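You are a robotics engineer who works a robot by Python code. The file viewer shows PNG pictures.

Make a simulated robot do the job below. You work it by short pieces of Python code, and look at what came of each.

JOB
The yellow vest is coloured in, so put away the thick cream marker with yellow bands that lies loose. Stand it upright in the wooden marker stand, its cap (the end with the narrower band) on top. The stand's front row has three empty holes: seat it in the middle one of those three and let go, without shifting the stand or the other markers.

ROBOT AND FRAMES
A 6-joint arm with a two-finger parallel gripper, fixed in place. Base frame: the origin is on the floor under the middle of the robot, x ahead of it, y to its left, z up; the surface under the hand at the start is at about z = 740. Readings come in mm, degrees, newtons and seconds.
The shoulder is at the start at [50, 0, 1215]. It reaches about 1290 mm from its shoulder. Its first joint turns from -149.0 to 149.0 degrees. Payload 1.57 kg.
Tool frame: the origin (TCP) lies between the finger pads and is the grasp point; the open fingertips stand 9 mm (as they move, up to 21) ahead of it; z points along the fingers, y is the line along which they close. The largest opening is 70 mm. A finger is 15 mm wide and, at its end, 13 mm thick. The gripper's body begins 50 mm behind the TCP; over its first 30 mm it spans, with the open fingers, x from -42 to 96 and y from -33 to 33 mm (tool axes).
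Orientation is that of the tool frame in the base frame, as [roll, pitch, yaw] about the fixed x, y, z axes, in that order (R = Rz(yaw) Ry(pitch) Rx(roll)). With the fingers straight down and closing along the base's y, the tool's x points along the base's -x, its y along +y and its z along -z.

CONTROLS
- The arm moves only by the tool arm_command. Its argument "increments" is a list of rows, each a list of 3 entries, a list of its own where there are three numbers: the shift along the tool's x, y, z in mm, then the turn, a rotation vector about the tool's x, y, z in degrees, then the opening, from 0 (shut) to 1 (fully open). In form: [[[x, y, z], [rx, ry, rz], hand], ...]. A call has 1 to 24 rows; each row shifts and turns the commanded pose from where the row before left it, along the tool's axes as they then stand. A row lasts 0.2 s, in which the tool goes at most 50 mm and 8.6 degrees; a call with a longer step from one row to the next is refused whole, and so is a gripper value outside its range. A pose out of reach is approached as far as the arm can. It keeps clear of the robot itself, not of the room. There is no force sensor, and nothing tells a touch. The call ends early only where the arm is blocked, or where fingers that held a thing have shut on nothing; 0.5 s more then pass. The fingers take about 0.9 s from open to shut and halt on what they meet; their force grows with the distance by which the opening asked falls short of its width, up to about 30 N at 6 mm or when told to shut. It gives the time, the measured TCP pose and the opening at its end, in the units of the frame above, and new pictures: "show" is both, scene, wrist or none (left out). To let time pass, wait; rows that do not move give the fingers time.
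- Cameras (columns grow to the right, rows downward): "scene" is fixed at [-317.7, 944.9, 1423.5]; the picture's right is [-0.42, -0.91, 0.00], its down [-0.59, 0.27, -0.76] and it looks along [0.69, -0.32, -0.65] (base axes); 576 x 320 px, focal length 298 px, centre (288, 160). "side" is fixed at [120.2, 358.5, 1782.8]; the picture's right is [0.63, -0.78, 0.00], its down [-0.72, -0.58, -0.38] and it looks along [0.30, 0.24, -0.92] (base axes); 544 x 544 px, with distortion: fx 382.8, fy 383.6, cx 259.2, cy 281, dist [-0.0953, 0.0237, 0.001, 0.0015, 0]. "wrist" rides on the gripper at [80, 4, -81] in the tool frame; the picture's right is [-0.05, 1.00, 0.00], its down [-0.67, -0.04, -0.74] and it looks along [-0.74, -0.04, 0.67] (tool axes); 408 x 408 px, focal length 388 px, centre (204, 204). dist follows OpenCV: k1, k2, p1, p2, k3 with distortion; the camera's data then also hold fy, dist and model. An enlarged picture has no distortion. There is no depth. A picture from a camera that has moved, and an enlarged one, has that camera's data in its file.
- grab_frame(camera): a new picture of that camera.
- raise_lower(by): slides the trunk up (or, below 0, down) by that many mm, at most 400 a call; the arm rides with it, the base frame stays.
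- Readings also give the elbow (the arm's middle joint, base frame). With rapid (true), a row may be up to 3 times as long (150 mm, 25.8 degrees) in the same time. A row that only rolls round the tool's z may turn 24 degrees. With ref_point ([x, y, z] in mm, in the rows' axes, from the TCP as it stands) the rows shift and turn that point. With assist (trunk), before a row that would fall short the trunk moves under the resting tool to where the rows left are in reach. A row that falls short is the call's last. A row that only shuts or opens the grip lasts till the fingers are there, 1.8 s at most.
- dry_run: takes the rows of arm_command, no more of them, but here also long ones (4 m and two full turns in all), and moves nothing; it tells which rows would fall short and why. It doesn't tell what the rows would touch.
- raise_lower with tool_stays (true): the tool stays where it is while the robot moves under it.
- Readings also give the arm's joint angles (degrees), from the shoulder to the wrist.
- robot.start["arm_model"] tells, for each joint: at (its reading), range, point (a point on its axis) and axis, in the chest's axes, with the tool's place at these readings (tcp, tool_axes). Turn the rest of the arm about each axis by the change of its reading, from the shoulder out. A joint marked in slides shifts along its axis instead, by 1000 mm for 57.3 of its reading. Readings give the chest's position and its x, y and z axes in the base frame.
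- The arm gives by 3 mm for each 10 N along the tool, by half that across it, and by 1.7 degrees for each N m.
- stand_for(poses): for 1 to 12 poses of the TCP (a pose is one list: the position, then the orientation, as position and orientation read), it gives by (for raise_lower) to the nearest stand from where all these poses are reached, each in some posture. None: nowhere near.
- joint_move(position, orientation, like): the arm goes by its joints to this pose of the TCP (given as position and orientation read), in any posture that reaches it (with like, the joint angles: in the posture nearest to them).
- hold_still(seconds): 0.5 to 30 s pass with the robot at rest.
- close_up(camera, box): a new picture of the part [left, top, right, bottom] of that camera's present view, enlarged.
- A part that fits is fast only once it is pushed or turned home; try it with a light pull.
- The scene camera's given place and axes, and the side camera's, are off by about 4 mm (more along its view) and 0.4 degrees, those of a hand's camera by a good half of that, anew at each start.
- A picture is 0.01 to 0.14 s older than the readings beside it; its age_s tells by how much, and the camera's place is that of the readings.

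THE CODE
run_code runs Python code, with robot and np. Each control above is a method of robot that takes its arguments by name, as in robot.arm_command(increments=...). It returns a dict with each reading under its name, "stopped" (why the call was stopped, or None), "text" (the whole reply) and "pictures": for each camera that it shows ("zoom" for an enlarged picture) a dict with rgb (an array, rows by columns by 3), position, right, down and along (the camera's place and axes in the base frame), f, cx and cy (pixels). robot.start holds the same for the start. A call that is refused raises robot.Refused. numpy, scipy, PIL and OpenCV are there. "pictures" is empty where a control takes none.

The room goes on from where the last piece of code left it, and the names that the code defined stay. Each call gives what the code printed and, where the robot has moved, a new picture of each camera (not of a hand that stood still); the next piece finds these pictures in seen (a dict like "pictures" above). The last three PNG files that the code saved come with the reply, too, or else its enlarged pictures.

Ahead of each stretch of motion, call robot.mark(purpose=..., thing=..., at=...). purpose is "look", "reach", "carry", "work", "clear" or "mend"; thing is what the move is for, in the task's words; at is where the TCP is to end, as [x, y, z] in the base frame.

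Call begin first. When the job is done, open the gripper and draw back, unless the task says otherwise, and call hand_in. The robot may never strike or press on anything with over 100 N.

Request:
begin()

```text
The code runs in /workdir/runs/start0.
time: 0.0
position: [627.1, 198.0, 1030.7]
orientation: [180.0, 0.1, 180.0]
opening: 69.3
joint angles: [-18.9, 0.0, 4.5, 3.0, 0.0, -90.0, 18.9]
elbow: [532.2, 166.1, 1216.6]
trunk travel left (down, up): [-710.0, 260.0]
chest position: [-0.7, 0.8, 1214.8]
chest axes: [[1.0, 0.0, -0.0001], [0.0, 1.0, 0.0], [0.0001, 0.0, 1.0]]
at 0 s; pictures: scene, wrist, side
```

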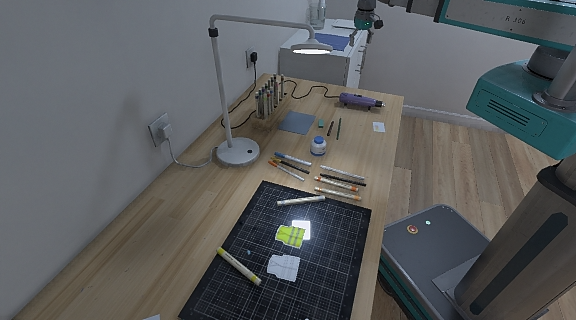

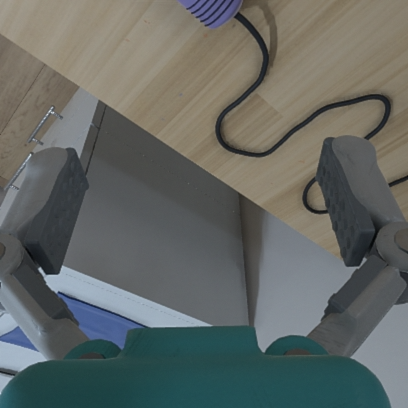

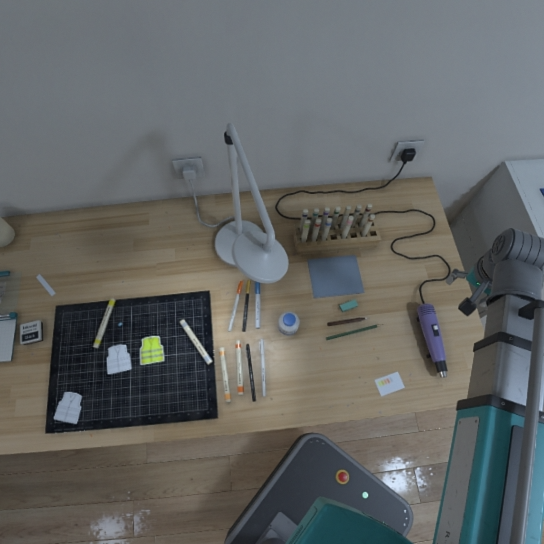

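```python
from PIL import Image
import json
print(robot.start.keys())
print(robot.start['text'])
print(json.dumps(robot.start['arm_model'],default=str))
def sv(p,name,scale=1):
    im=Image.fromarray(np.asarray(p['rgb']).astype(np.uint8))
    if scale!=1: im=im.resize((int(im.width*scale),int(im.height*scale)),Image.LANCZOS)
    im.save(name)
def meta(p): return {k:v for k,v in p.items() if k!='rgb'}
Z={}
def cu(cam,box,name):
    r=robot.close_up(camera=cam,box=box)
    p=r['pictures']['zoom']; Z[name]=p; sv(p,name+'.png'); print(name,p['rgb'].shape,meta(p)); return p
cu('side',[80,280,230,400],'a')
cu('side',[285,185,395,275],'b')
cu('scene',[240,65,310,130],'c')
```

```text
dict_keys(['stopped', 'text', 'time', 'position', 'orientation', 'opening', 'joint angles', 'elbow', 'trunk travel left (down, up)', 'chest position', 'chest axes', 'pictures', 'arm_model'])
time: 0.0
position: [627.1, 198.0, 1030.7]
orientation: [180.0, 0.1, 180.0]
opening: 69.3
joint angles: [-18.9, 0.0, 4.5, 3.0, 0.0, -90.0, 18.9]
elbow: [532.2, 166.1, 1216.6]
trunk travel left (down, up): [-710.0, 260.0]
chest position: [-0.7, 0.8, 1214.8]
chest axes: [[1.0, 0.0, -0.0001], [0.0, 1.0, 0.0], [0.0001, 0.0, 1.0]]
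{"at": [-18.86, 0.0, 4.47, 2.99, 0.02, -89.98, 18.85], "range": [[-147.0, 147.0], [0.0, 0.0], [0.0, 18.0], [0.0, 18.0], [-164.0, 164.0], [-115.0, 115.0], [-172.0, 172.0]], "point": [[49.9, 0.0, -109.8], [49.9, 0.0, 0.2], [464.4, 141.5, 0.2], [532.7, 164.9, 0.2], [532.7, 164.9, 0.2], [627.4, 197.2, 0.2], [627.4, 197.3, -64.8]], "axis": [[0.0001, 0.0, -1.0], [0.0, 0.0, 0.0], [0.9463, 0.3233, 0.0001], [0.9463, 0.3233, 0.0001], [0.9463, 0.3233, 0.0001], [0.3233, -0.9463, -0.0003], [0.0003, 0.0004, -1.0]], "slides": [false, false, true, true, false, false, false], "tcp": [627.4, 197.3, -185.9], "tool_axes": [[-1.0, -0.0002, -0.0003], [-0.0002, 1.0, 0.0004], [0.0003, 0.0004, -1.0]]}
a (544, 544, 3) {'position': array([ 120.2,  358.5, 1782.8]), 'right': array([ 0.6295, -0.777 ,  0.    ]), 'down': array([-0.7181, -0.5818, -0.3819]), 'along': array([ 0.2967,  0.2404, -0.9242]), 'f': 1337.1, 'cx': 645.9, 'cy': 60.2, 'age_s': 0.073}
b (544, 544, 3) {'position': array([ 120.2,  358.5, 1782.8]), 'right': array([ 0.6295, -0.777 ,  0.    ]), 'down': array([-0.7181, -0.5818, -0.3819]), 'along': array([ 0.2967,  0.2404, -0.9242]), 'f': 1854.8, 'cx': -125.1, 'cy': 522.7, 'age_s': 0.073}
c (320, 576, 3) {'position': array([-317.7,  944.9, 1423.5]), 'right': array([-0.4182, -0.9084,  0.    ]), 'down': array([-0.5863,  0.2699, -0.7639]), 'along': array([ 0.6939, -0.3194, -0.6454]), 'f': 1464.9, 'cx': 352.0, 'cy': 467.7, 'age_s': 0.083}
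at 0 s; pictures: a.png, b.png, c.png
```

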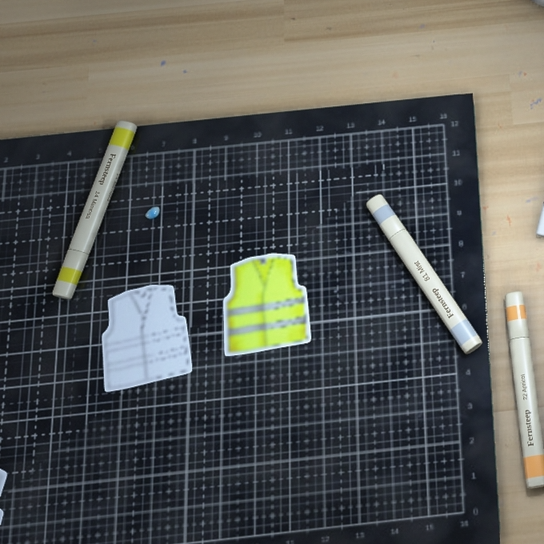

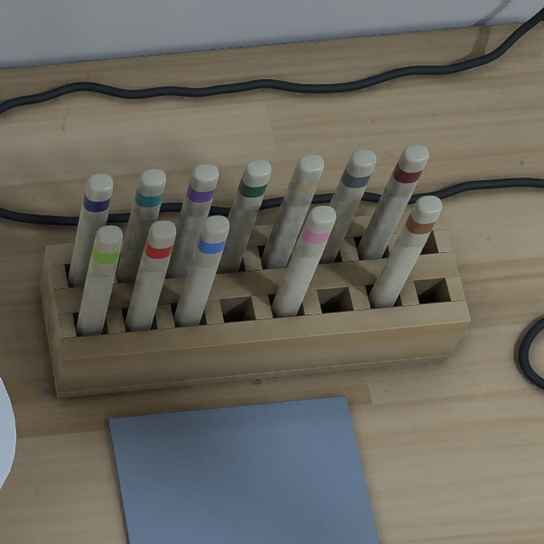

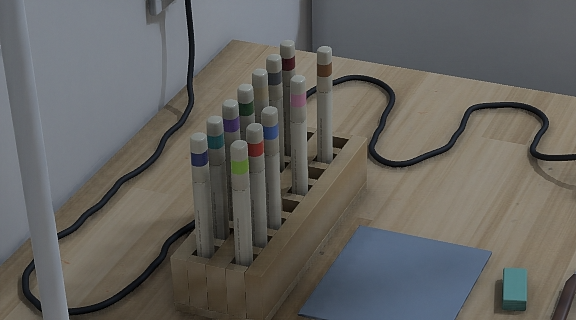

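```python
S0=robot.start['pictures']
for k in S0: print(k,meta(S0[k]))
cu('side',[74,292,136,354],'m_side')
cu('scene',[205,238,275,294],'m_scene')
sv(S0['side'],'side2.png',2)
```

```text
scene {'position': array([-317.7,  944.9, 1423.5]), 'right': array([-0.4182, -0.9084,  0.    ]), 'down': array([-0.5863,  0.2699, -0.7639]), 'along': array([ 0.6939, -0.3194, -0.6454]), 'f': 297.6, 'cx': 288.0, 'cy': 160.0, 'age_s': 0.083}
wrist {'position': array([ 547.9,  201.1, 1108.3]), 'right': array([5.440e-02, 9.985e-01, 9.000e-04]), 'down': array([ 0.6661, -0.0369,  0.745 ]), 'along': array([ 0.7438, -0.0399, -0.6672]), 'f': 387.5, 'cx': 204.0, 'cy': 204.0, 'age_s': 0.075}
side {'position': array([ 120.2,  358.5, 1782.8]), 'right': array([ 0.6295, -0.777 ,  0.    ]), 'down': array([-0.7181, -0.5818, -0.3819]), 'along': array([ 0.2967,  0.2404, -0.9242]), 'f': 382.8, 'cx': 259.2, 'cy': 281.0, 'fy': 383.6, 'dist': array([-0.0953,  0.0237,  0.001 ,  0.0015,  0.    ]), 'model': 'radial', 'age_s': 0.073}
m_side (544, 544, 3) {'position': array([ 120.2,  358.5, 1782.8]), 'right': array([ 0.6295, -0.777 ,  0.    ]), 'down': array([-0.7181, -0.5818, -0.3819]), 'along': array([ 0.2967,  0.2404, -0.9242]), 'f': 3166.7, 'cx': 1574.8, 'cy': -82.7, 'age_s': 0.073}
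m_scene (320, 576, 3) {'position': array([-317.7,  944.9, 1423.5]), 'right': array([-0.4182, -0.9084,  0.    ]), 'down': array([-0.5863,  0.2699, -0.7639]), 'along': array([ 0.6939, -0.3194, -0.6454]), 'f': 1700.3, 'cx': 562.3, 'cy': -445.7, 'age_s': 0.083}
at 0 s; pictures: m_side.png, m_scene.png, side2.png
```

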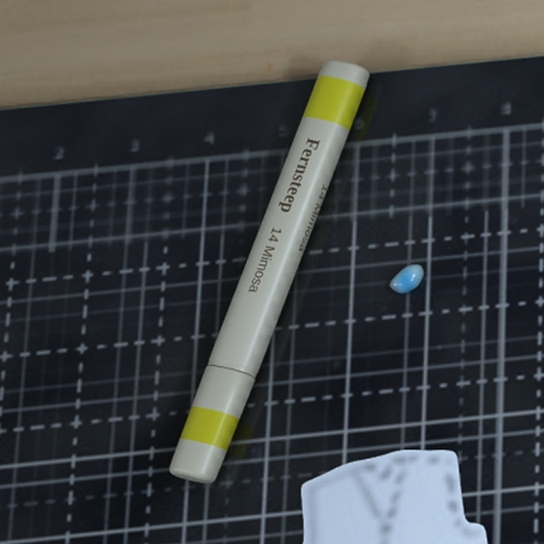

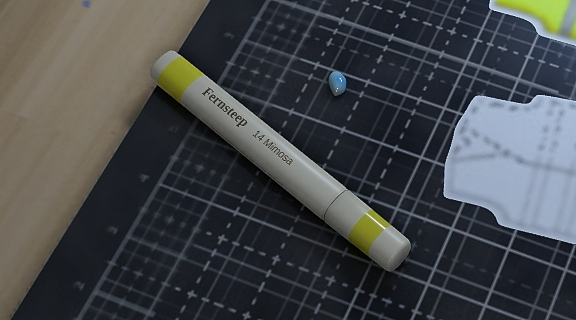

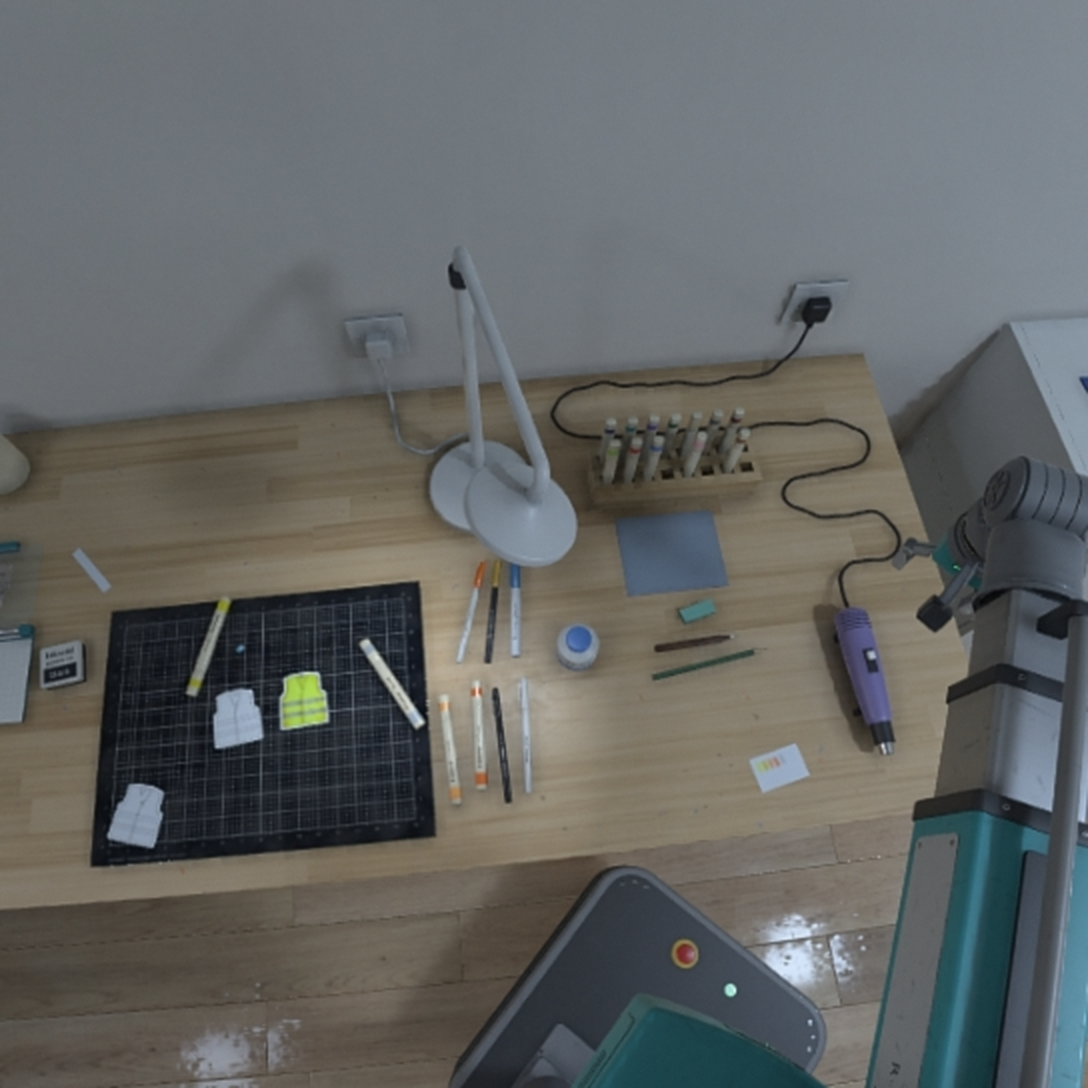

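```python
cu('scene',[190,0,410,180],'l_scene')
cu('side',[180,110,400,330],'l_side')
cu('side',[424,210,544,360],'h_side')
```

```text
l_scene (320, 576, 3) {'position': array([-317.7,  944.9, 1423.5]), 'right': array([-0.4182, -0.9084,  0.    ]), 'down': array([-0.5863,  0.2699, -0.7639]), 'along': array([ 0.6939, -0.3194, -0.6454]), 'f': 529.0, 'cx': 266.7, 'cy': 284.4, 'age_s': 0.083}
l_side (544, 544, 3) {'position': array([ 120.2,  358.5, 1782.8]), 'right': array([ 0.6295, -0.777 ,  0.    ]), 'down': array([-0.7181, -0.5818, -0.3819]), 'along': array([ 0.2967,  0.2404, -0.9242]), 'f': 919.8, 'cx': 195.3, 'cy': 424.1, 'age_s': 0.073}
h_side (544, 544, 3) {'position': array([ 120.2,  358.5, 1782.8]), 'right': array([ 0.6295, -0.777 ,  0.    ]), 'down': array([-0.7181, -0.5818, -0.3819]), 'along': array([ 0.2967,  0.2404, -0.9242]), 'f': 1321.4, 'cx': -533.6, 'cy': 258.4, 'age_s': 0.073}
at 0 s; pictures: l_scene.png, l_side.png, h_side.png
```

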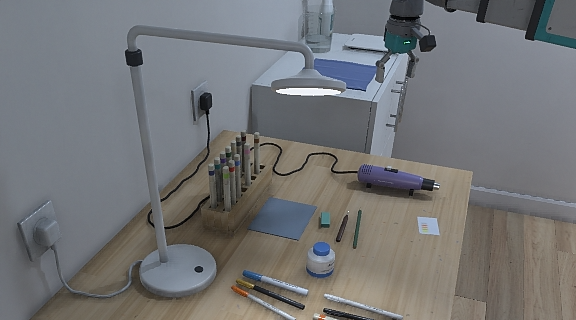

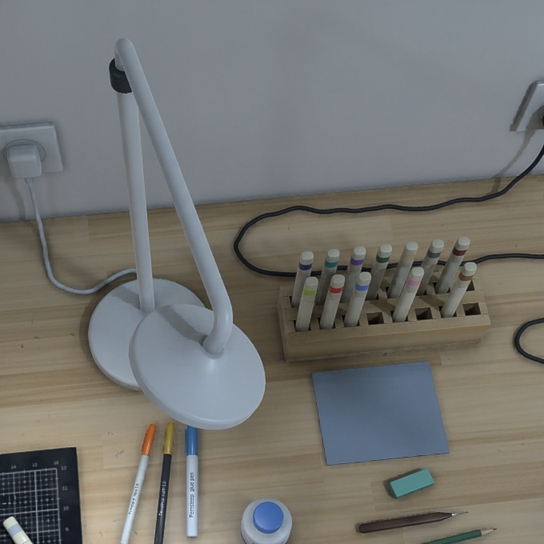

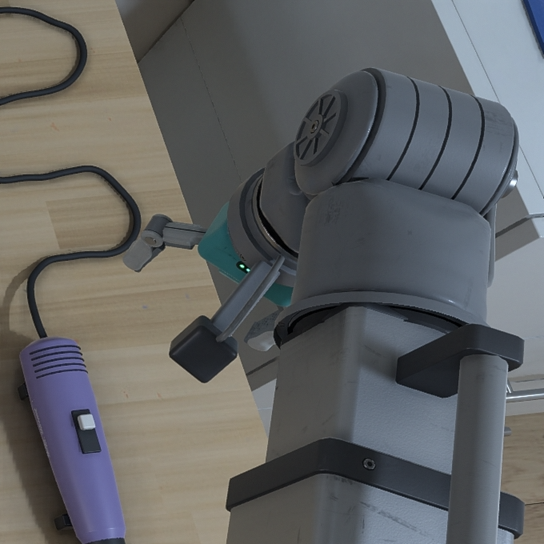

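```python
import cv2
from scipy.spatial.transform import Rotation as Rot
np.set_printoptions(precision=1,suppress=True,linewidth=150)
def ray(p,u,v):
    if 'dist' in p:
        K=np.array([[p['f'],0,p['cx']],[0,p.get('fy',p['f']),p['cy']],[0,0,1.]])
        x,y=cv2.undistortPoints(np.array([[[u,v]]],float),K,np.array(p['dist']))[0,0]
    else: x=(u-p['cx'])/p['f'];y=(v-p['cy'])/p['f']
    d=x*np.array(p['right'])+y*np.array(p['down'])+np.array(p['along'])
    return np.array(p['position'],float),d/np.linalg.norm(d)
def onz(p,u,v,z):
    o,d=ray(p,u,v); return o+d*(z-o[2])/d[2]
def tri(*obs):
    A=np.zeros((3,3));b=np.zeros(3);R=[]
    for p,u,v in obs:
        o,d=ray(p,u,v);M=np.eye(3)-np.outer(d,d);A+=M;b+=M@o;R.append((o,M))
    x=np.linalg.solve(A,b); return x,[round(float(np.linalg.norm(M@(x-o))),1) for o,M in R]
def proj(p,X):
    d=np.array(X,float)-p['position'];x=d@p['right']/(d@p['along']);y=d@p['down']/(d@p['along'])
    if 'dist' in p:
        k1,k2,p1,p2,k3=p['dist'];r2=x*x+y*y;s=1+k1*r2+k2*r2*r2
        x,y=x*s+2*p1*x*y+p2*(r2+2*x*x),y*s+p1*(r2+2*y*y)+2*p2*x*y
    return np.array([p['cx']+p['f']*x,p['cy']+p.get('fy',p['f'])*y])
ms,mc=Z['m_side'],Z['m_scene']
print('tail',tri((ms,347,66),(mc,160,63)))
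print('wide band',tri((ms,333,101),(mc,177,77)))
print('seam',tri((ms,231,374),(mc,338,208)))
print('narrow band',tri((ms,210,428),(mc,369,232)))
print('cap',tri((ms,192,477),(mc,402,259)))
print('drop',tri((ms,407,279),(mc,338,83)))
b,c=Z['b'],Z['c']
tops={'navy':((100,180),(199,136)),'teal':((153,175),(213,118)),'purple':((205,171),(230,102)),'dgreen':((258,166),(245,87)),'cream':((311,161),(259,72)),'grey':((363,156),(273,57)),'wine':((416,151),(287,43)),
'lime':((109,232),(239,144)),'red':((163,227),(255,126)),'blue':((216,221),(269,110)),'pink':((323,212),(297,78)),'brown':((428,203),(325,49))}
for k,(p1,p2) in tops.items(): print(k,tri((b,*p1),(c,*p2)))
ls,lc=Z['l_side'],Z['l_scene']
print('lamp head joint',tri((ls,213,349),(lc,309,70)))
print('lamp collar',tri((ls,122,76),(lc,134,57)))
print('lamp top',tri((ls,124,45),(lc,140,31)))
print('lamp base',tri((ls,148,312),(lc,165,259)))
print('lamp bend',tri((ls,222,305),(lc,304,48)))
```

```text
tail (array([144.6, 922.4, 761. ]), [6.6, 6.6])
wide band (array([133.4, 916.9, 761.8]), [7.3, 7.3])
seam (array([ 47.2, 872.6, 759. ]), [6.9, 6.9])
narrow band (array([ 31.1, 864.2, 759.8]), [7.4, 7.4])
cap (array([ 15.9, 856.3, 758.5]), [6.6, 6.6])
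drop (array([105.8, 853.1, 755.1]), [6.6, 6.6])
navy (array([648.2, 624.8, 896.4]), [3.5, 3.5])
teal (array([670.4, 604.4, 896.4]), [4.4, 4.4])
purple (array([690.5, 582.9, 896.5]), [4.1, 4.1])
dgreen (array([712.6, 561.7, 895.5]), [3.9, 3.9])
cream (array([734.7, 540.6, 894.7]), [4.0, 4.0])
grey (array([755.8, 519.5, 895. ]), [4.0, 4.0])
wine (array([777.6, 498. , 894.5]), [3.7, 3.7])
lime (array([624.8, 601.3, 895.7]), [3.7, 3.7])
red (array([646. , 579.8, 896.1]), [3.7, 3.7])
blue (array([668.1, 559.3, 895.2]), [3.6, 3.6])
pink (array([711.1, 516.7, 894.9]), [4.1, 4.1])
brown (array([752.3, 474. , 895.1]), [3.6, 3.6])
lamp head joint (array([ 379.1,  551.9, 1160.4]), [3.8, 3.8])
lamp collar (array([ 532.7,  775.2, 1165.1]), [2.4, 2.4])
lamp top (array([ 528.9,  764.1, 1204.7]), [1.7, 1.7])
lamp base (array([531.6, 771. , 771.7]), [8.6, 8.6])
lamp bend (array([ 396.5,  556.9, 1189.5]), [0.6, 0.6])
at 0 s; pictures: none, as the robot has not moved
```

```python
def cuq(cam,box):
    return robot.close_up(camera=cam,box=[int(round(x)) for x in box])['pictures']['zoom']
tiles={'side':[],'scene':[],'wrist':[]}
for x in range(20,480,80):
    for y in range(165,430,80):
        tiles['side'].append(cuq('side',[x,y,x+92,y+92]))
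for x in range(150,400,84):
    for y in range(62,300,46):
        y=min(y,266)
        tiles['scene'].append(cuq('scene',[x,y,x+96,y+54]))
for x in range(0,300,136):
    for y in range(0,200,136):
        tiles['wrist'].append(cuq('wrist',[x,y,x+136,y+136]))
print({k:len(v) for k,v in tiles.items()})
U=np.array([0.7115,-0.7027,0]);W=np.array([0.7027,0.7115,0])
def ortho(tl,u0,u1,w0,w1,z,res=0.5,cam=None):
    uu,ww=np.meshgrid(np.arange(u0,u1,res),np.arange(w1,w0,-res))
    X=uu[...,None]*U+ww[...,None]*W+np.array([0,0,z])
    out=np.zeros(uu.shape+(3,),np.uint8)
    q=cam or tl[0]
    d=X-q['position'];zz=d@q['along'];x=d@q['right']/zz;y=d@q['down']/zz
    for p in tl:
        mx=(p['cx']+p['f']*x-0.5).astype(np.float32);my=(p['cy']+p['f']*y-0.5).astype(np.float32)
        h,w=p['rgb'].shape[:2];ok=(mx>=0)&(mx<=w-1)&(my>=0)&(my<=h-1)
        if ok.any():
            im=cv2.remap(np.asarray(p['rgb']).astype(np.uint8),mx,my,cv2.INTER_LINEAR);out[ok]=im[ok]
    return out
for k in tiles:
    Image.fromarray(ortho(tiles[k],-750,450,280,1050,740,1.0)).save('o_'+k+'.png')
```

```text
{'side': 24, 'scene': 18, 'wrist': 6}
at 0 s; pictures: o_side.png, o_scene.png, o_wrist.png
```

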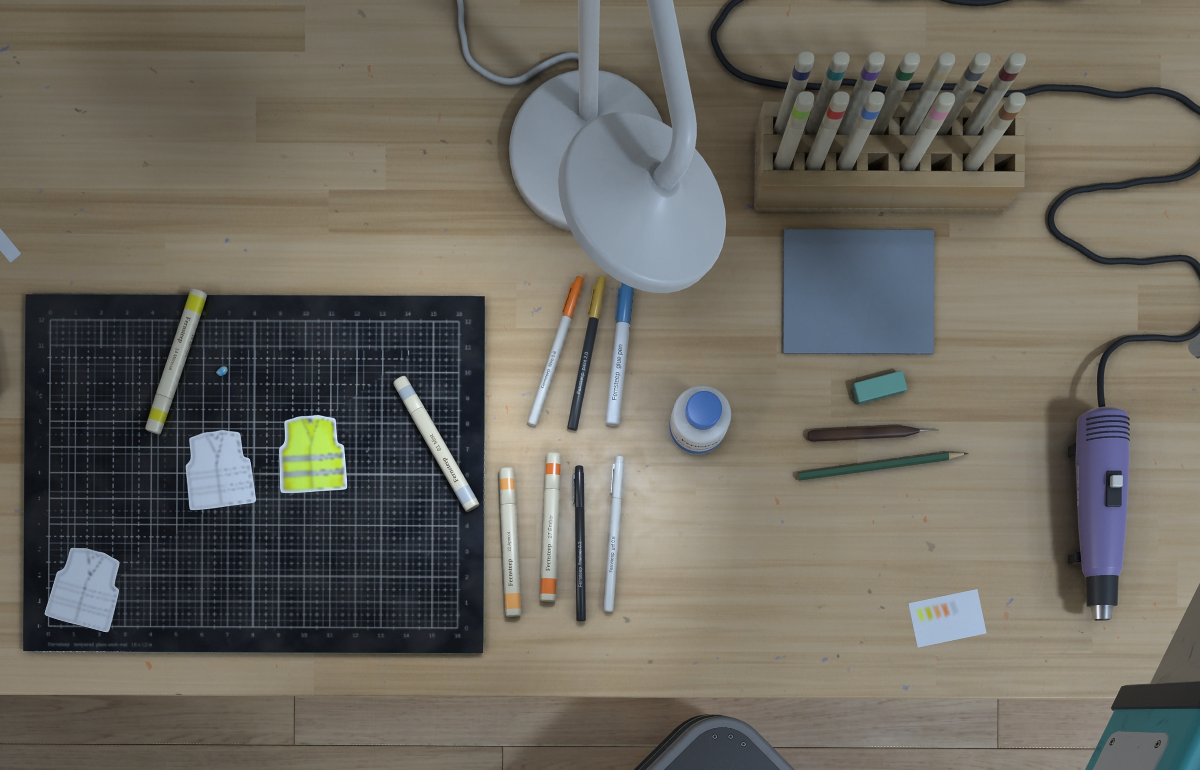

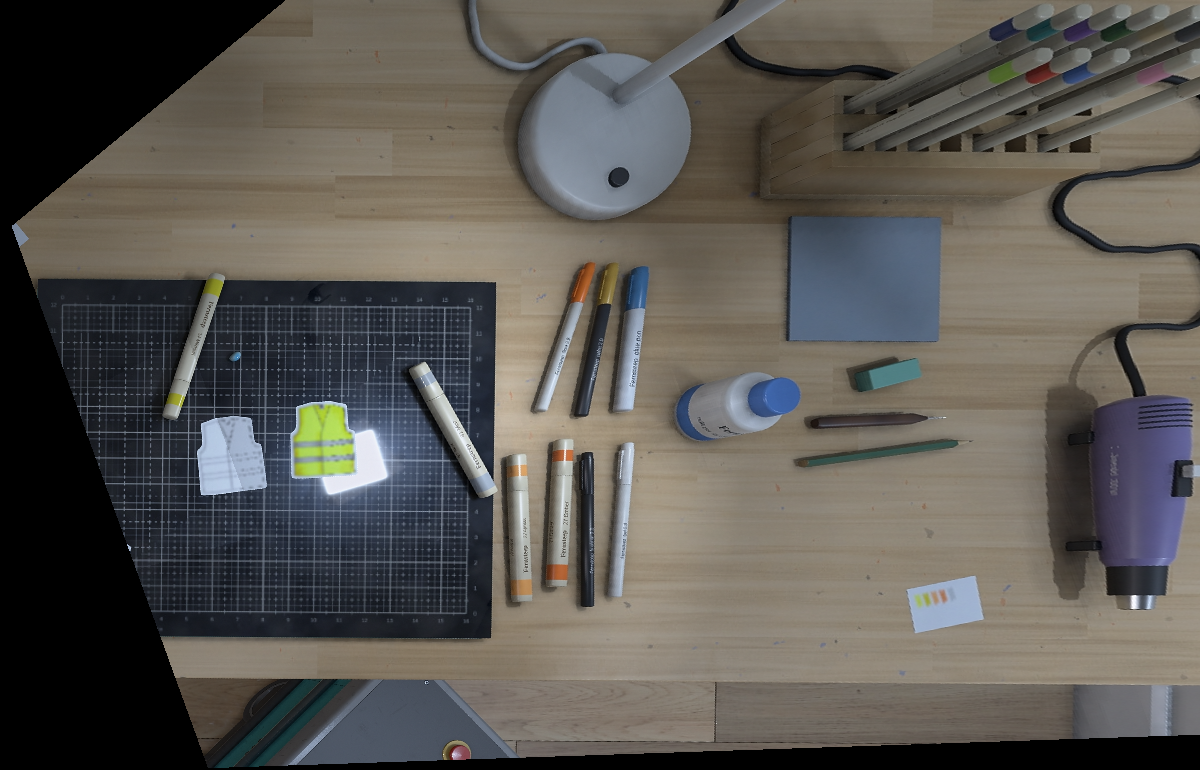

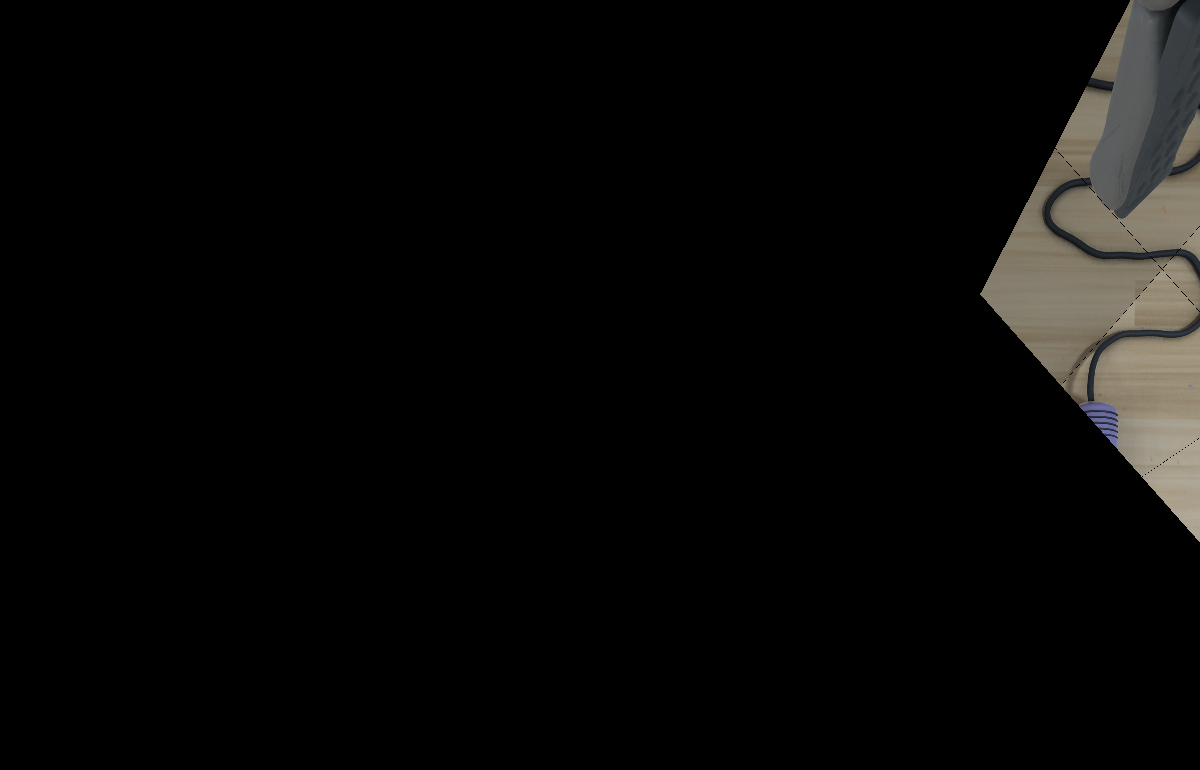

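```python
from scipy.optimize import least_squares
O={k:ortho(tiles[k],-750,550,280,1150,740,0.5) for k in tiles}
def o2w(px,py): return (-750+px*0.5)*U+(1150-py*0.5)*W+np.array([0,0,740.])
def hp(im):
    f=im.astype(np.float32); return cv2.GaussianBlur(f,(0,0),1.2)-cv2.GaussianBlur(f,(0,0),8)
H={k:hp(O[k]) for k in O}
def match(A,B,a,b,r=30,s=10):
    a=np.round(a).astype(int);b=np.round(b).astype(int)
    T=A[a[1]-r:a[1]+r+1,a[0]-r:a[0]+r+1];I=B[b[1]-r-s:b[1]+r+s+1,b[0]-r-s:b[0]+r+s+1]
    M=cv2.matchTemplate(I,T,cv2.TM_CCOEFF_NORMED);_,mx,_,l=cv2.minMaxLoc(M);x,y=l
    if not(0<x<2*s and 0<y<2*s): return a,None,mx
    dx=.5*(M[y,x-1]-M[y,x+1])/(M[y,x-1]-2*M[y,x]+M[y,x+1]);dy=.5*(M[y-1,x]-M[y+1,x])/(M[y-1,x]-2*M[y,x]+M[y+1,x])
    return a,np.array([b[0]-s+x+dx,b[1]-s+y+dy]),mx
cv=lambda p:np.array([p[0]*2,(p[1]+100)*2])
F=[((227,240),(233,226),'t'),((256,98),(263,85),'t'),((385,148),(391,134),'t'),((329,190),(335,176),'t'),((425,152),(431,139),'t'),((444,171),(449,158),'t'),((370,72),(377,58),'t'),((342,38),(350,25),'t'),((304,50),(313,36),'t'),((930,546),(928,533),'t'),((925,519),(923,506),'t'),((1009,601),(1007,588),'t'),((824,658),(823,644),'t'),((777,502),(778,488),'t'),((535,311),(540,297),'t'),((652,661),(653,646),'t'),((935,612),(933,599),'t'),((1163,215),(1172,204),'t'),
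((55,325),(67,310),'m'),((455,325),(466,311),'m'),((455,622),(464,607),'m'),((222,440),(233,425),'m'),((312,425),(323,410),'m'),((200,622),(210,606),'m')]
pts=[] # (kind,[(cam,direction in nominal world)])
def dirto(cam,X):
    d=X-S0[cam]['position'];return d/np.linalg.norm(d)
for a,b_,k in F:
    A,B,mx=match(H['side'],H['scene'],cv(a),cv(b_),r=24,s=8)
    print(a,None if B is None else (B-A)/2,round(mx,2))
    if B is not None and mx>0.55: pts.append((k,[('side',dirto('side',o2w(*A))),('scene',dirto('scene',o2w(*B)))]))
im=np.hstack([O[k][300:1400,2000:2600] for k in O]);Image.fromarray(im).save('o3.png')
```

```text
(227, 240) [  6.7 -14.3] 0.98
(256, 98) [  7.4 -14.7] 0.94
(385, 148) [  6.7 -14.1] 0.98
(329, 190) [  6.6 -14.1] 0.99
(425, 152) [  6.7 -14. ] 0.98
(444, 171) [  6.5 -13.8] 0.95
(370, 72) [  7.5 -14.6] 0.98
(342, 38) [  7.6 -14.9] 0.86
(304, 50) [  7.8 -14.9] 0.98
(930, 546) [ -1.5 -13.3] 0.98
(925, 519) [ -0.9 -13.1] 0.97
(1009, 601) [ -3.2 -13.7] 0.94
(824, 658) [ -2.  -14.7] 0.96
(777, 502) [  0.6 -13.4] 0.97
(535, 311) [  4.8 -13.4] 0.97
(652, 661) [  0.  -15.2] 0.97
(935, 612) [ -2.1 -13.8] 0.98
(1163, 215) None 0.62
(55, 325) [ 12.1 -15. ] 0.99
(455, 325) [ 11.3 -13.9] 0.98
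(455, 622) [  8.7 -14.7] 0.98
(222, 440) [ 11.4 -14.5] 0.99
(312, 425) [ 11.3 -14.2] 0.98
(200, 622) [ 10.3 -15.3] 0.98
at 0 s; pictures: o3.png
```

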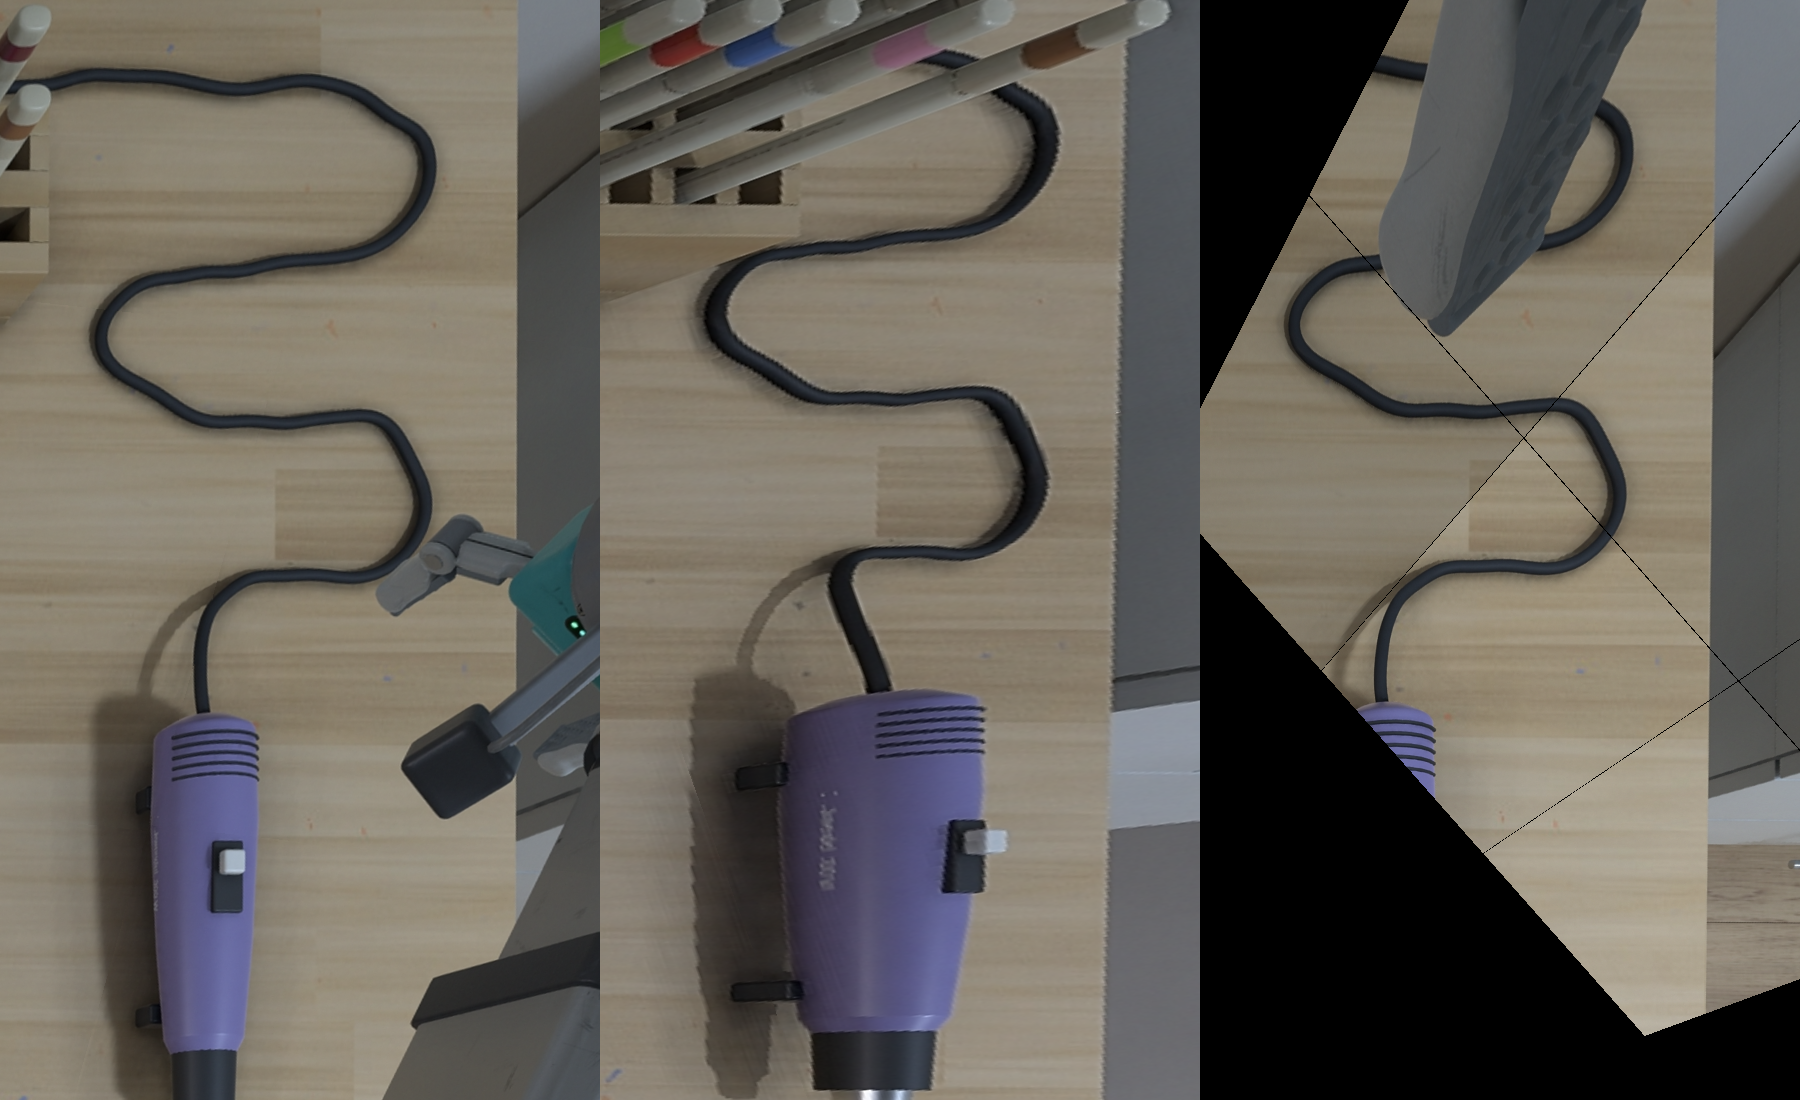

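```python
def axes(p): return np.array([p['right'],p['down'],p['along']],float).T
def ob_dir(cam,p,d):
    v=axes(p).T@d; return (cam,np.array(p['position'],float),axes(p),v[:2]/v[2])
def ob_px(cam,p,u,v): return ob_dir(cam,p,ray(p,u,v)[1])
P=[(k,[ob_dir(c_,S0[c_],d) for c_,d in obs],1.0) for k,obs in pts]
G=[((331,328),(936,305),(1528,318)),((277,472),(879,449),(1471,462)),((387,679),(986,655),(1580,670)),((311,825),None,(1503,818)),((364,831),None,(1555,823)),((434,325),(1040,300),(1631,314)),((465,668),(1063,646),(1658,660))]
off=np.array([2000,300])
for a,b_,c_ in G:
    a=np.array(a)+off;obs=[ob_dir('side',S0['side'],dirto('side',o2w(*a)))]
    for cam,q,dx in(('scene',b_,600),('wrist',c_,1200)):
        if q is None: continue
        q=np.array(q)+off-[dx,0]
        A,B,mx=match(H['side'],H[cam],a,q,r=14,s=4);print(cam,None if B is None else B-q,round(mx,2))
        if B is not None and mx>.6: obs.append(ob_dir(cam,S0[cam],dirto(cam,o2w(*B))))
    if len(obs)>1:P.append(('t',obs,1.0))
for k,(p1,p2) in tops.items(): P.append(('f',[ob_px('side',b,*p1),ob_px('scene',c,*p2)],3.0))
P.append(('f',[ob_px('side',ls,122,76),ob_px('scene',lc,134,57)],8.0))
P.append(('f',[ob_px('side',Z['h_side'],244,267),ob_px('scene',lc,409,42)],6.0))
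CAMS=['side','scene','wrist']
def corr(x,cam,o,A):
    i=CAMS.index(cam)*6; return o+A@x[i:i+3],A@Rot.from_rotvec(np.radians(x[i+3:i+6])).as_matrix()
def solve_pt(x,k,obs):
    A_=np.zeros((3,3));b_=np.zeros(3);L=[]
    for cam,o,A,xy in obs:
        o2,A2=corr(x,cam,o,A);d=A2@np.r_[xy,1];d/=np.linalg.norm(d);M=np.eye(3)-np.outer(d,d);A_+=M;b_+=M@o2;L.append((cam,o2,M))
    if k!='f':
        z=x[18]+(x[19] if k=='m' else 0);A_[2,2]+=1e4;b_[2]+=1e4*z
    X=np.linalg.solve(A_,b_);return X,[M@(X-o) for cam,o,M in L]
def res(x):
    r=[]
    for k,obs,s in P:
        X,e=solve_pt(x,k,obs)
        for ee in e:r+=list(ee/(0.25*s))
    sg=np.array([4,4,7,.4,.4,.4]*2+[2.3,2.3,3.5,.25,.25,.25])
    r+=list(x[:18]/sg)+[(x[18]-740)/4,(x[19]-4)/3]
    return np.array(r)
x0=np.r_[np.zeros(18),740,4.]
sol=least_squares(res,x0);X_=sol.x
np.set_printoptions(precision=2)
print(X_[:18].reshape(3,6),X_[18:],sol.cost,np.sqrt(np.diag(np.linalg.inv(sol.jac.T@sol.jac))))
def fix(cam,p):
    q=dict(p);o,A=corr(X_,cam,np.array(p['position'],float),axes(p));q['position']=o;q['right'],q['down'],q['along']=A.T;return q
for k,obs,s in P:
    X,e=solve_pt(X_,k,obs);print(k,X,[round(float(np.linalg.norm(ee)),2) for ee in e])
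cu('wrist',[0,130,200,380],'f_l');cu('wrist',[208,120,408,370],'f_r');cu('scene',[340,0,400,52],'f_s')
```

```text
scene [0.2 0.1] 0.94
wrist [-1.4  0.2] 0.98
scene [0.8 0. ] 0.97
wrist [0.  0.9] 0.98
scene [-0.6  1. ] 0.9
wrist [0.  1.5] 0.97
wrist [-0.4 -0.4] 0.83
wrist [1.7 1.6] 0.79
scene [-0.4  1.7] 0.85
wrist [ 0.4 -0.6] 0.27
scene [-0.5 -0.7] 0.89
wrist [0.3 0.8] 0.98
[[ 0.23  0.84  6.15  0.32 -0.05  0.22]
 [ 0.46 -0.72 -7.49 -0.18  0.29 -0.28]
 [ 0.03 -0.26  1.9  -0.    0.02 -0.01]] [742.3    6.07] 11.259381125565234 [2.42 2.31 3.9  0.08 0.08 0.14 2.96 2.37 4.64 0.03 0.12 0.1  2.09 1.97 2.61 0.2  0.21 0.15 2.64 0.3 ]
t [202.99 947.19 742.3 ] [0.05, 0.05]
t [ 323.22 1027.47  742.3 ] [0.05, 0.05]
t [379.12 901.4  742.3 ] [0.05, 0.05]
t [310.09 910.97 742.3 ] [0.05, 0.04]
t [404.56 870.4  742.3 ] [0.02, 0.03]
t [404.58 843.58 742.3 ] [0.01, 0.01]
t [422.03 965.76 742.3 ] [0.04, 0.04]
t [ 426.16 1009.6   742.3 ] [0.04, 0.04]
t [ 390.93 1027.76  742.3 ] [0.08, 0.07]
t [483.46 238.23 742.3 ] [0.04, 0.04]
t [498.9  260.71 742.3 ] [0.03, 0.03]
t [500.43 144.32 742.3 ] [0.03, 0.03]
t [330.35 233.58 742.3 ] [0.04, 0.04]
t [406.69 376.3  742.3 ] [0.07, 0.08]
t [370.4  680.65 742.3 ] [0.06, 0.07]
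t [207.28 351.76 742.3 ] [0.03, 0.03]
t [440.69 188.19 742.3 ] [0.12, 0.19]
m [  22.54 1003.92  748.37] [0.03, 0.03]
m [303.1  724.72 748.37] [0.06, 0.06]
m [ 96.09 516.21 748.37] [0.02, 0.03]
m [ 59.62 806.3  748.37] [0.06, 0.06]
m [133.2  754.04 748.37] [0.12, 0.14]
m [-82.57 693.85 748.37] [0.13, 0.13]
t [882.64 307.02 742.3 ] [0.02, 0.11, 0.06]
t [812.84 275.28 742.3 ] [0.08, 0.04, 0.05]
t [778.68 163.88 742.3 ] [0.01, 0.08, 0.05]
t [700.62 139.28 742.3 ] [0.11, 0.11]
t [717.2  118.32 742.3 ] [0.19, 0.19]
t [920.06 272.08 742.3 ] [0.16, 0.16]
t [809.96 140.49 742.3 ] [0.04, 0.02, 0.04]
f [647.72 624.17 896.78] [0.51, 0.51]
f [669.55 603.75 896.88] [0.38, 0.38]
f [689.33 582.24 897.28] [0.04, 0.04]
f [711.02 561.1  896.42] [0.12, 0.12]
f [732.84 540.03 895.83] [0.0, 0.0]
f [753.54 519.03 896.29] [0.0, 0.0]
f [774.96 497.52 896.03] [0.21, 0.21]
f [623.93 600.65 896.39] [0.38, 0.38]
f [644.81 579.19 897.  ] [0.36, 0.36]
f [666.59 558.7  896.32] [0.45, 0.45]
f [708.8  516.25 896.39] [0.07, 0.07]
f [749.26 473.68 897.01] [0.37, 0.37]
f [ 534.34  774.49 1165.06] [0.9, 0.9]
f [ 599.28  200.2  1107.69] [2.74, 2.74]
f_l (408, 408, 3) {'position': array([ 547.9,  201.1, 1108.3]), 'right': array([0.05, 1.  , 0.  ]), 'down': array([ 0.67, -0.04,  0.74]), 'along': array([ 0.74, -0.04, -0.67]), 'f': 632.5, 'cx': 332.9, 'cy': 120.8, 'age_s': 0.075}
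f_r (408, 408, 3) {'position': array([ 547.9,  201.1, 1108.3]), 'right': array([0.05, 1.  , 0.  ]), 'down': array([ 0.67, -0.04,  0.74]), 'along': array([ 0.74, -0.04, -0.67]), 'f': 632.5, 'cx': 75.1, 'cy': 137.1, 'age_s': 0.075}
f_s (320, 576, 3) {'position': array([-317.7,  944.9, 1423.5]), 'right': array([-0.42, -0.91,  0.  ]), 'down': array([-0.59,  0.27, -0.76]), 'along': array([ 0.69, -0.32, -0.65]), 'f': 1831.1, 'cx': -216.6, 'cy': 984.6, 'age_s': 0.083}
at 0 s; pictures: f_l.png, f_r.png, f_s.png
```

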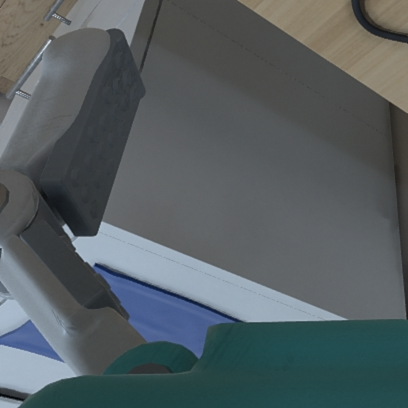

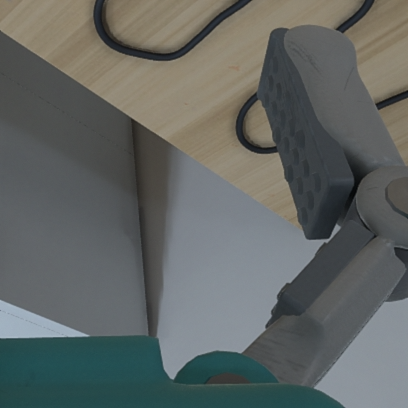

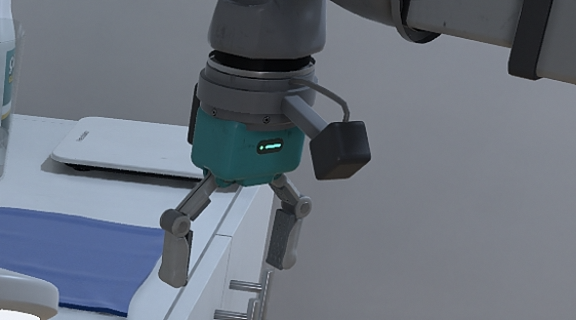

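```python
def Rof(r): return Rot.from_euler('xyz',r['orientation'],degrees=True).as_matrix()
def intool(p,r):
    R=Rof(r);q=dict(p);q['position']=R.T@(np.array(p['position'])-np.array(r['position']))
    for k in('right','down','along'):q[k]=R.T@np.array(p[k])
    return q
def onax(p,u,v,i,val):
    o,d=ray(p,u,v);return o+d*(val-o[i])/d[i]
fr=intool(Z['f_r'],robot.start);fl=intool(Z['f_l'],robot.start);print(meta(fr))
for n,uv in dict(tip_near=(273,31),tip_far=(257,94),back_far=(307,240),back_near=(332,178)).items(): print('R',n,onax(fr,*uv,1,34.65))
for n,uv in dict(tip_near=(122,31),tip_far=(145,92),back_far=(97,236),back_near=(62,180)).items(): print('L',n,onax(fl,*uv,1,-34.65))
for n,uv in dict(tip_outer=(353,45),mid_outer=(362,82),knuckle_in=(356,200),padback=(354,180)).items(): print('R',n,onax(fr,*uv,0,6))
def uw(X): return np.array([X@U,X@W,X[2]])
msf,mcf=fix('side',ms),fix('scene',mc)
for n,(p1,p2) in dict(tail=((347,66),(160,63)),wide=((333,101),(177,77)),seam=((231,374),(338,208)),narrow=((210,428),(369,232)),cap=((192,477),(402,259))).items(): print(n,tri((msf,*p1),(mcf,*p2)))
bf,cf=fix('side',b),fix('scene',c)
for k,(p1,p2) in tops.items(): print(k,uw(tri((bf,*p1),(cf,*p2))[0]))
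print('corner FR',uw(tri((bf,470,320),(cf,367,138))[0]),tri((bf,470,320),(cf,367,138))[1])
print('corner FL',uw(tri((bf,53,362),(cf,264,273))[0]),tri((bf,53,362),(cf,264,273))[1])
print('corner BL',uw(tri((bf,46,246),(cf,171,256))[0]),tri((bf,46,246),(cf,171,256))[1])
st=fix('side',cuq('side',[322,196,392,266]));sc=fix('scene',cuq('scene',[245,70,310,122]))
im=np.vstack([ortho([q],90,270,830,930,803,0.2) for q in (st,sc)]);Image.fromarray(im).save('st.png')
im=np.hstack([ortho([q],-620,-520,600,780,756.5,0.2) for q in (msf,mcf)]);Image.fromarray(im).save('mk.png')
```

```text
{'position': array([ 79.06,   3.1 , -77.74]), 'right': array([-0.05,  1.  , -0.  ]), 'down': array([-0.67, -0.04, -0.74]), 'along': array([-0.74, -0.04,  0.67]), 'f': 632.5, 'cx': 75.1, 'cy': 137.1, 'age_s': 0.075}
R tip_near [ 5.74 34.65 12.03]
R tip_far [-10.97  34.65  13.08]
R back_far [ -6.78  34.65 -23.82]
R back_near [  8.9   34.65 -23.89]
L tip_near [ 14.39 -34.65   1.78]
L tip_far [  0.59 -34.65   1.47]
L back_far [  3.04 -34.65 -29.69]
L back_near [ 16.41 -34.65 -29.71]
R tip_outer [ 6.   47.22  7.02]
R mid_outer [ 6.   45.98 -2.23]
R knuckle_in [  6.    38.17 -25.63]
R padback [  6.    38.91 -22.15]
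tail (array([147.2 , 924.44, 755.17]), [0.4, 0.4])
wide (array([135.89, 918.91, 755.92]), [1.1, 1.1])
seam (array([ 48.79, 874.25, 753.75]), [0.0, 0.0])
narrow (array([ 32.53, 865.84, 754.61]), [0.4, 0.4])
cap (array([ 17.18, 857.91, 753.52]), [0.5, 0.5])
navy [ 22.27 899.24 896.75]
teal [ 52.16 900.05 896.85]
purple [ 81.34 898.65 897.25]
dgreen [111.63 898.84 896.39]
cream [141.97 899.18 895.8 ]
grey [171.45 898.79 896.25]
wine [201.8  898.54 896.  ]
lime [ 21.88 865.8  896.36]
red [ 51.81 865.19 896.97]
blue [ 81.71 865.92 896.29]
pink [141.56 865.37 896.36]
brown [200.27 863.51 896.98]
corner FR [249.51 841.52 793.88] [0.1, 0.1]
corner FL [ -5.71 836.89 804.13] [0.2, 0.2]
corner BL [  3.52 921.36 795.35] [0.2, 0.2]
at 0 s; pictures: st.png, mk.png
```

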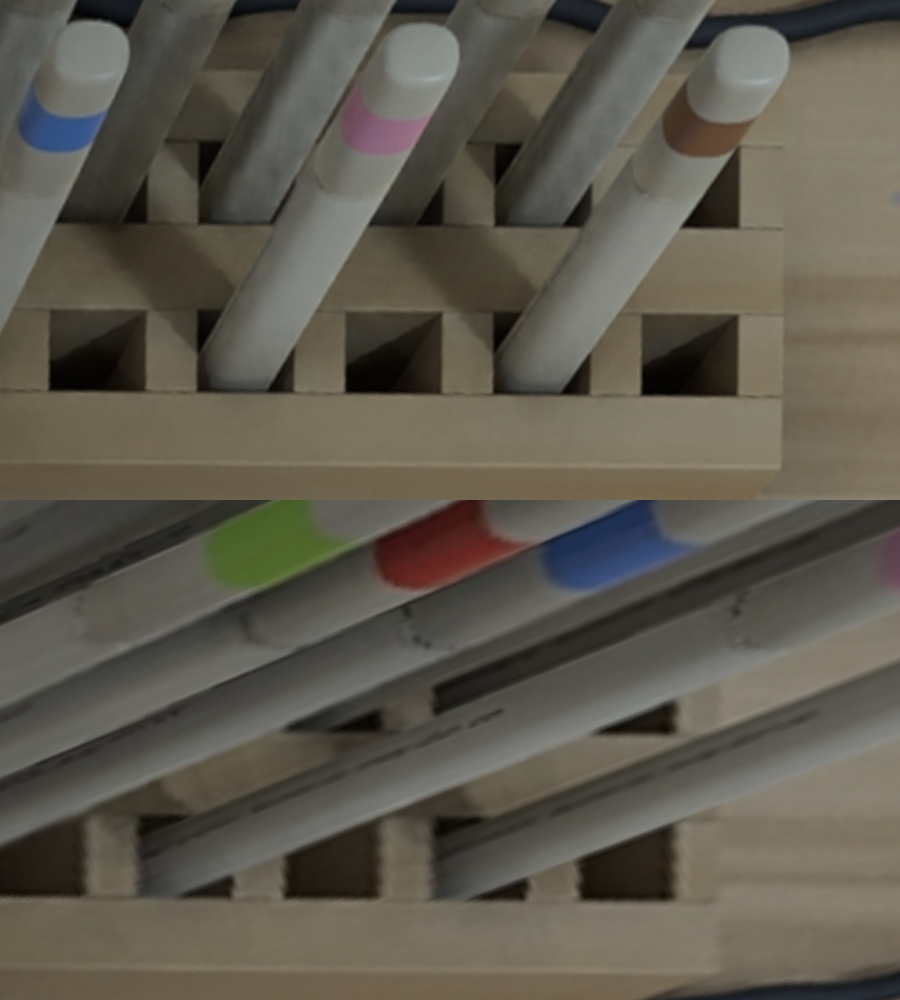

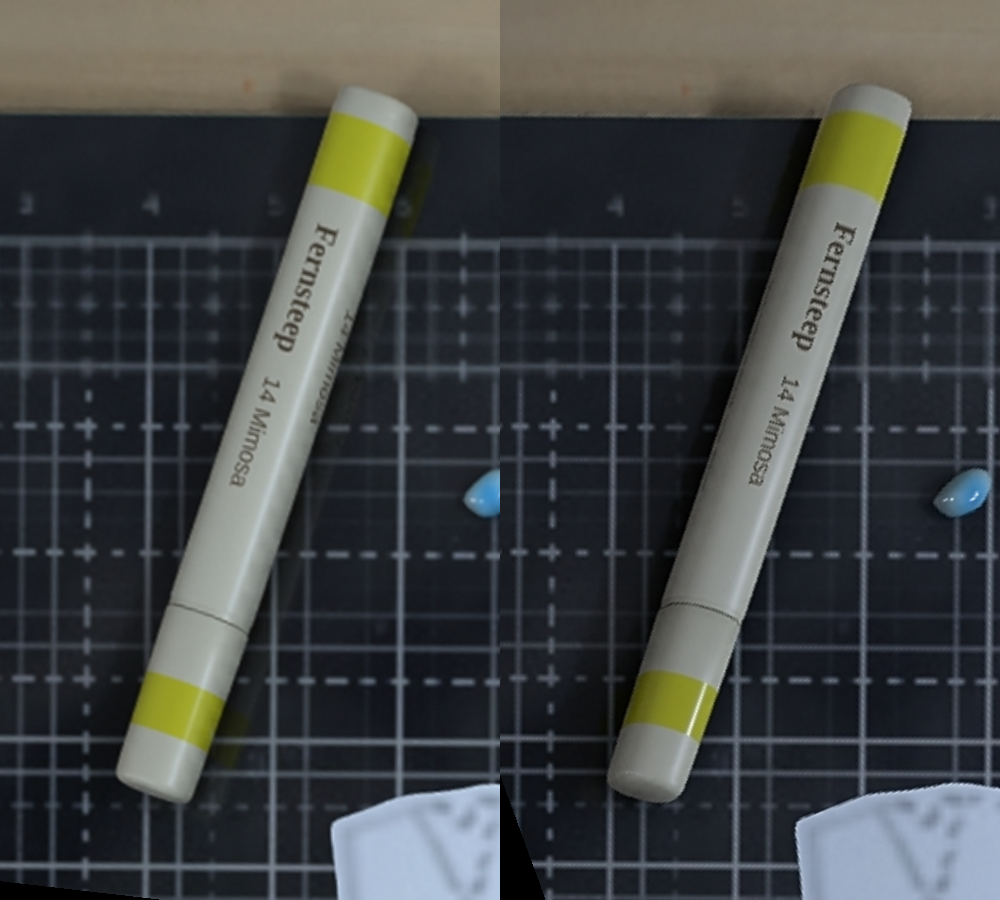

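```python
lsf,lcf=fix('side',ls),fix('scene',lc)
print('bottle top',uw(tri((lsf,268,516),(lcf,321,247))[0]))
print('head joint',uw(tri((lsf,213,349),(lcf,309,70))[0]))
print('head centre',tri((lsf,197,366),(lcf,309,86)))
for uv in[(130,350),(265,380),(215,429),(180,305)]: print(uw(onz(lsf,*uv,1138)))
for uv in[(271,86),(347,86),(309,96)]: print(uw(onz(lcf,*uv,1138)))
print(robot.dry_run(increments=[[[0,0,50],[0,0,0],1]]*5)['text'])
print(robot.dry_run(increments=[[[30,-10,0],[0,0,0],1]]*5)['text'])
cu('scene',[330,0,576,200],'rob')
cu('side',[322,198,382,246],'tops')
```

```text
bottle top [-54.57 630.1  802.38]
head joint [-118.07  657.86 1163.12]
head centre (array([ 366.39,  556.74, 1144.61]), [0.8, 0.8])
[-180.42  675.77 1138.  ]
[ -79.57  638.05 1138.  ]
[-122.72  602.01 1138.  ]
[-137.38  711.29 1138.  ]
[-132.61  713.36 1138.  ]
[ -91.1   605.24 1138.  ]
[-150.77  647.93 1138.  ]
would fall short: row 1, 2, 3, 4, 5 (row 1: the arm can't take that pose from this posture; short by 49.0 mm and 0.0 degrees; the last pose is in reach with the trunk moved by -250.0 mm; with assist the robot looks for a place from which the rows are in reach)
would fall short: row 4, 5 (row 4: joint 2, 3 at its end (1 is at the shoulder); short by 4.0 mm and 0.0 degrees; no clear posture reaches the last pose from here; with assist the robot looks for a place from which the rows are in reach)
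rob (320, 576, 3) {'position': array([-317.7,  944.9, 1423.5]), 'right': array([-0.42, -0.91,  0.  ]), 'down': array([-0.59,  0.27, -0.76]), 'along': array([ 0.69, -0.32, -0.65]), 'f': 476.1, 'cx': 115.2, 'cy': 256.0, 'age_s': 0.083}
tops (544, 544, 3) {'position': array([ 120.2,  358.5, 1782.8]), 'right': array([ 0.63, -0.78,  0.  ]), 'down': array([-0.72, -0.58, -0.38]), 'along': array([ 0.3 ,  0.24, -0.92]), 'f': 3389.8, 'cx': -557.9, 'cy': 799.2, 'age_s': 0.073}
at 0 s; pictures: scene, wrist, side, rob.png, tops.png
```

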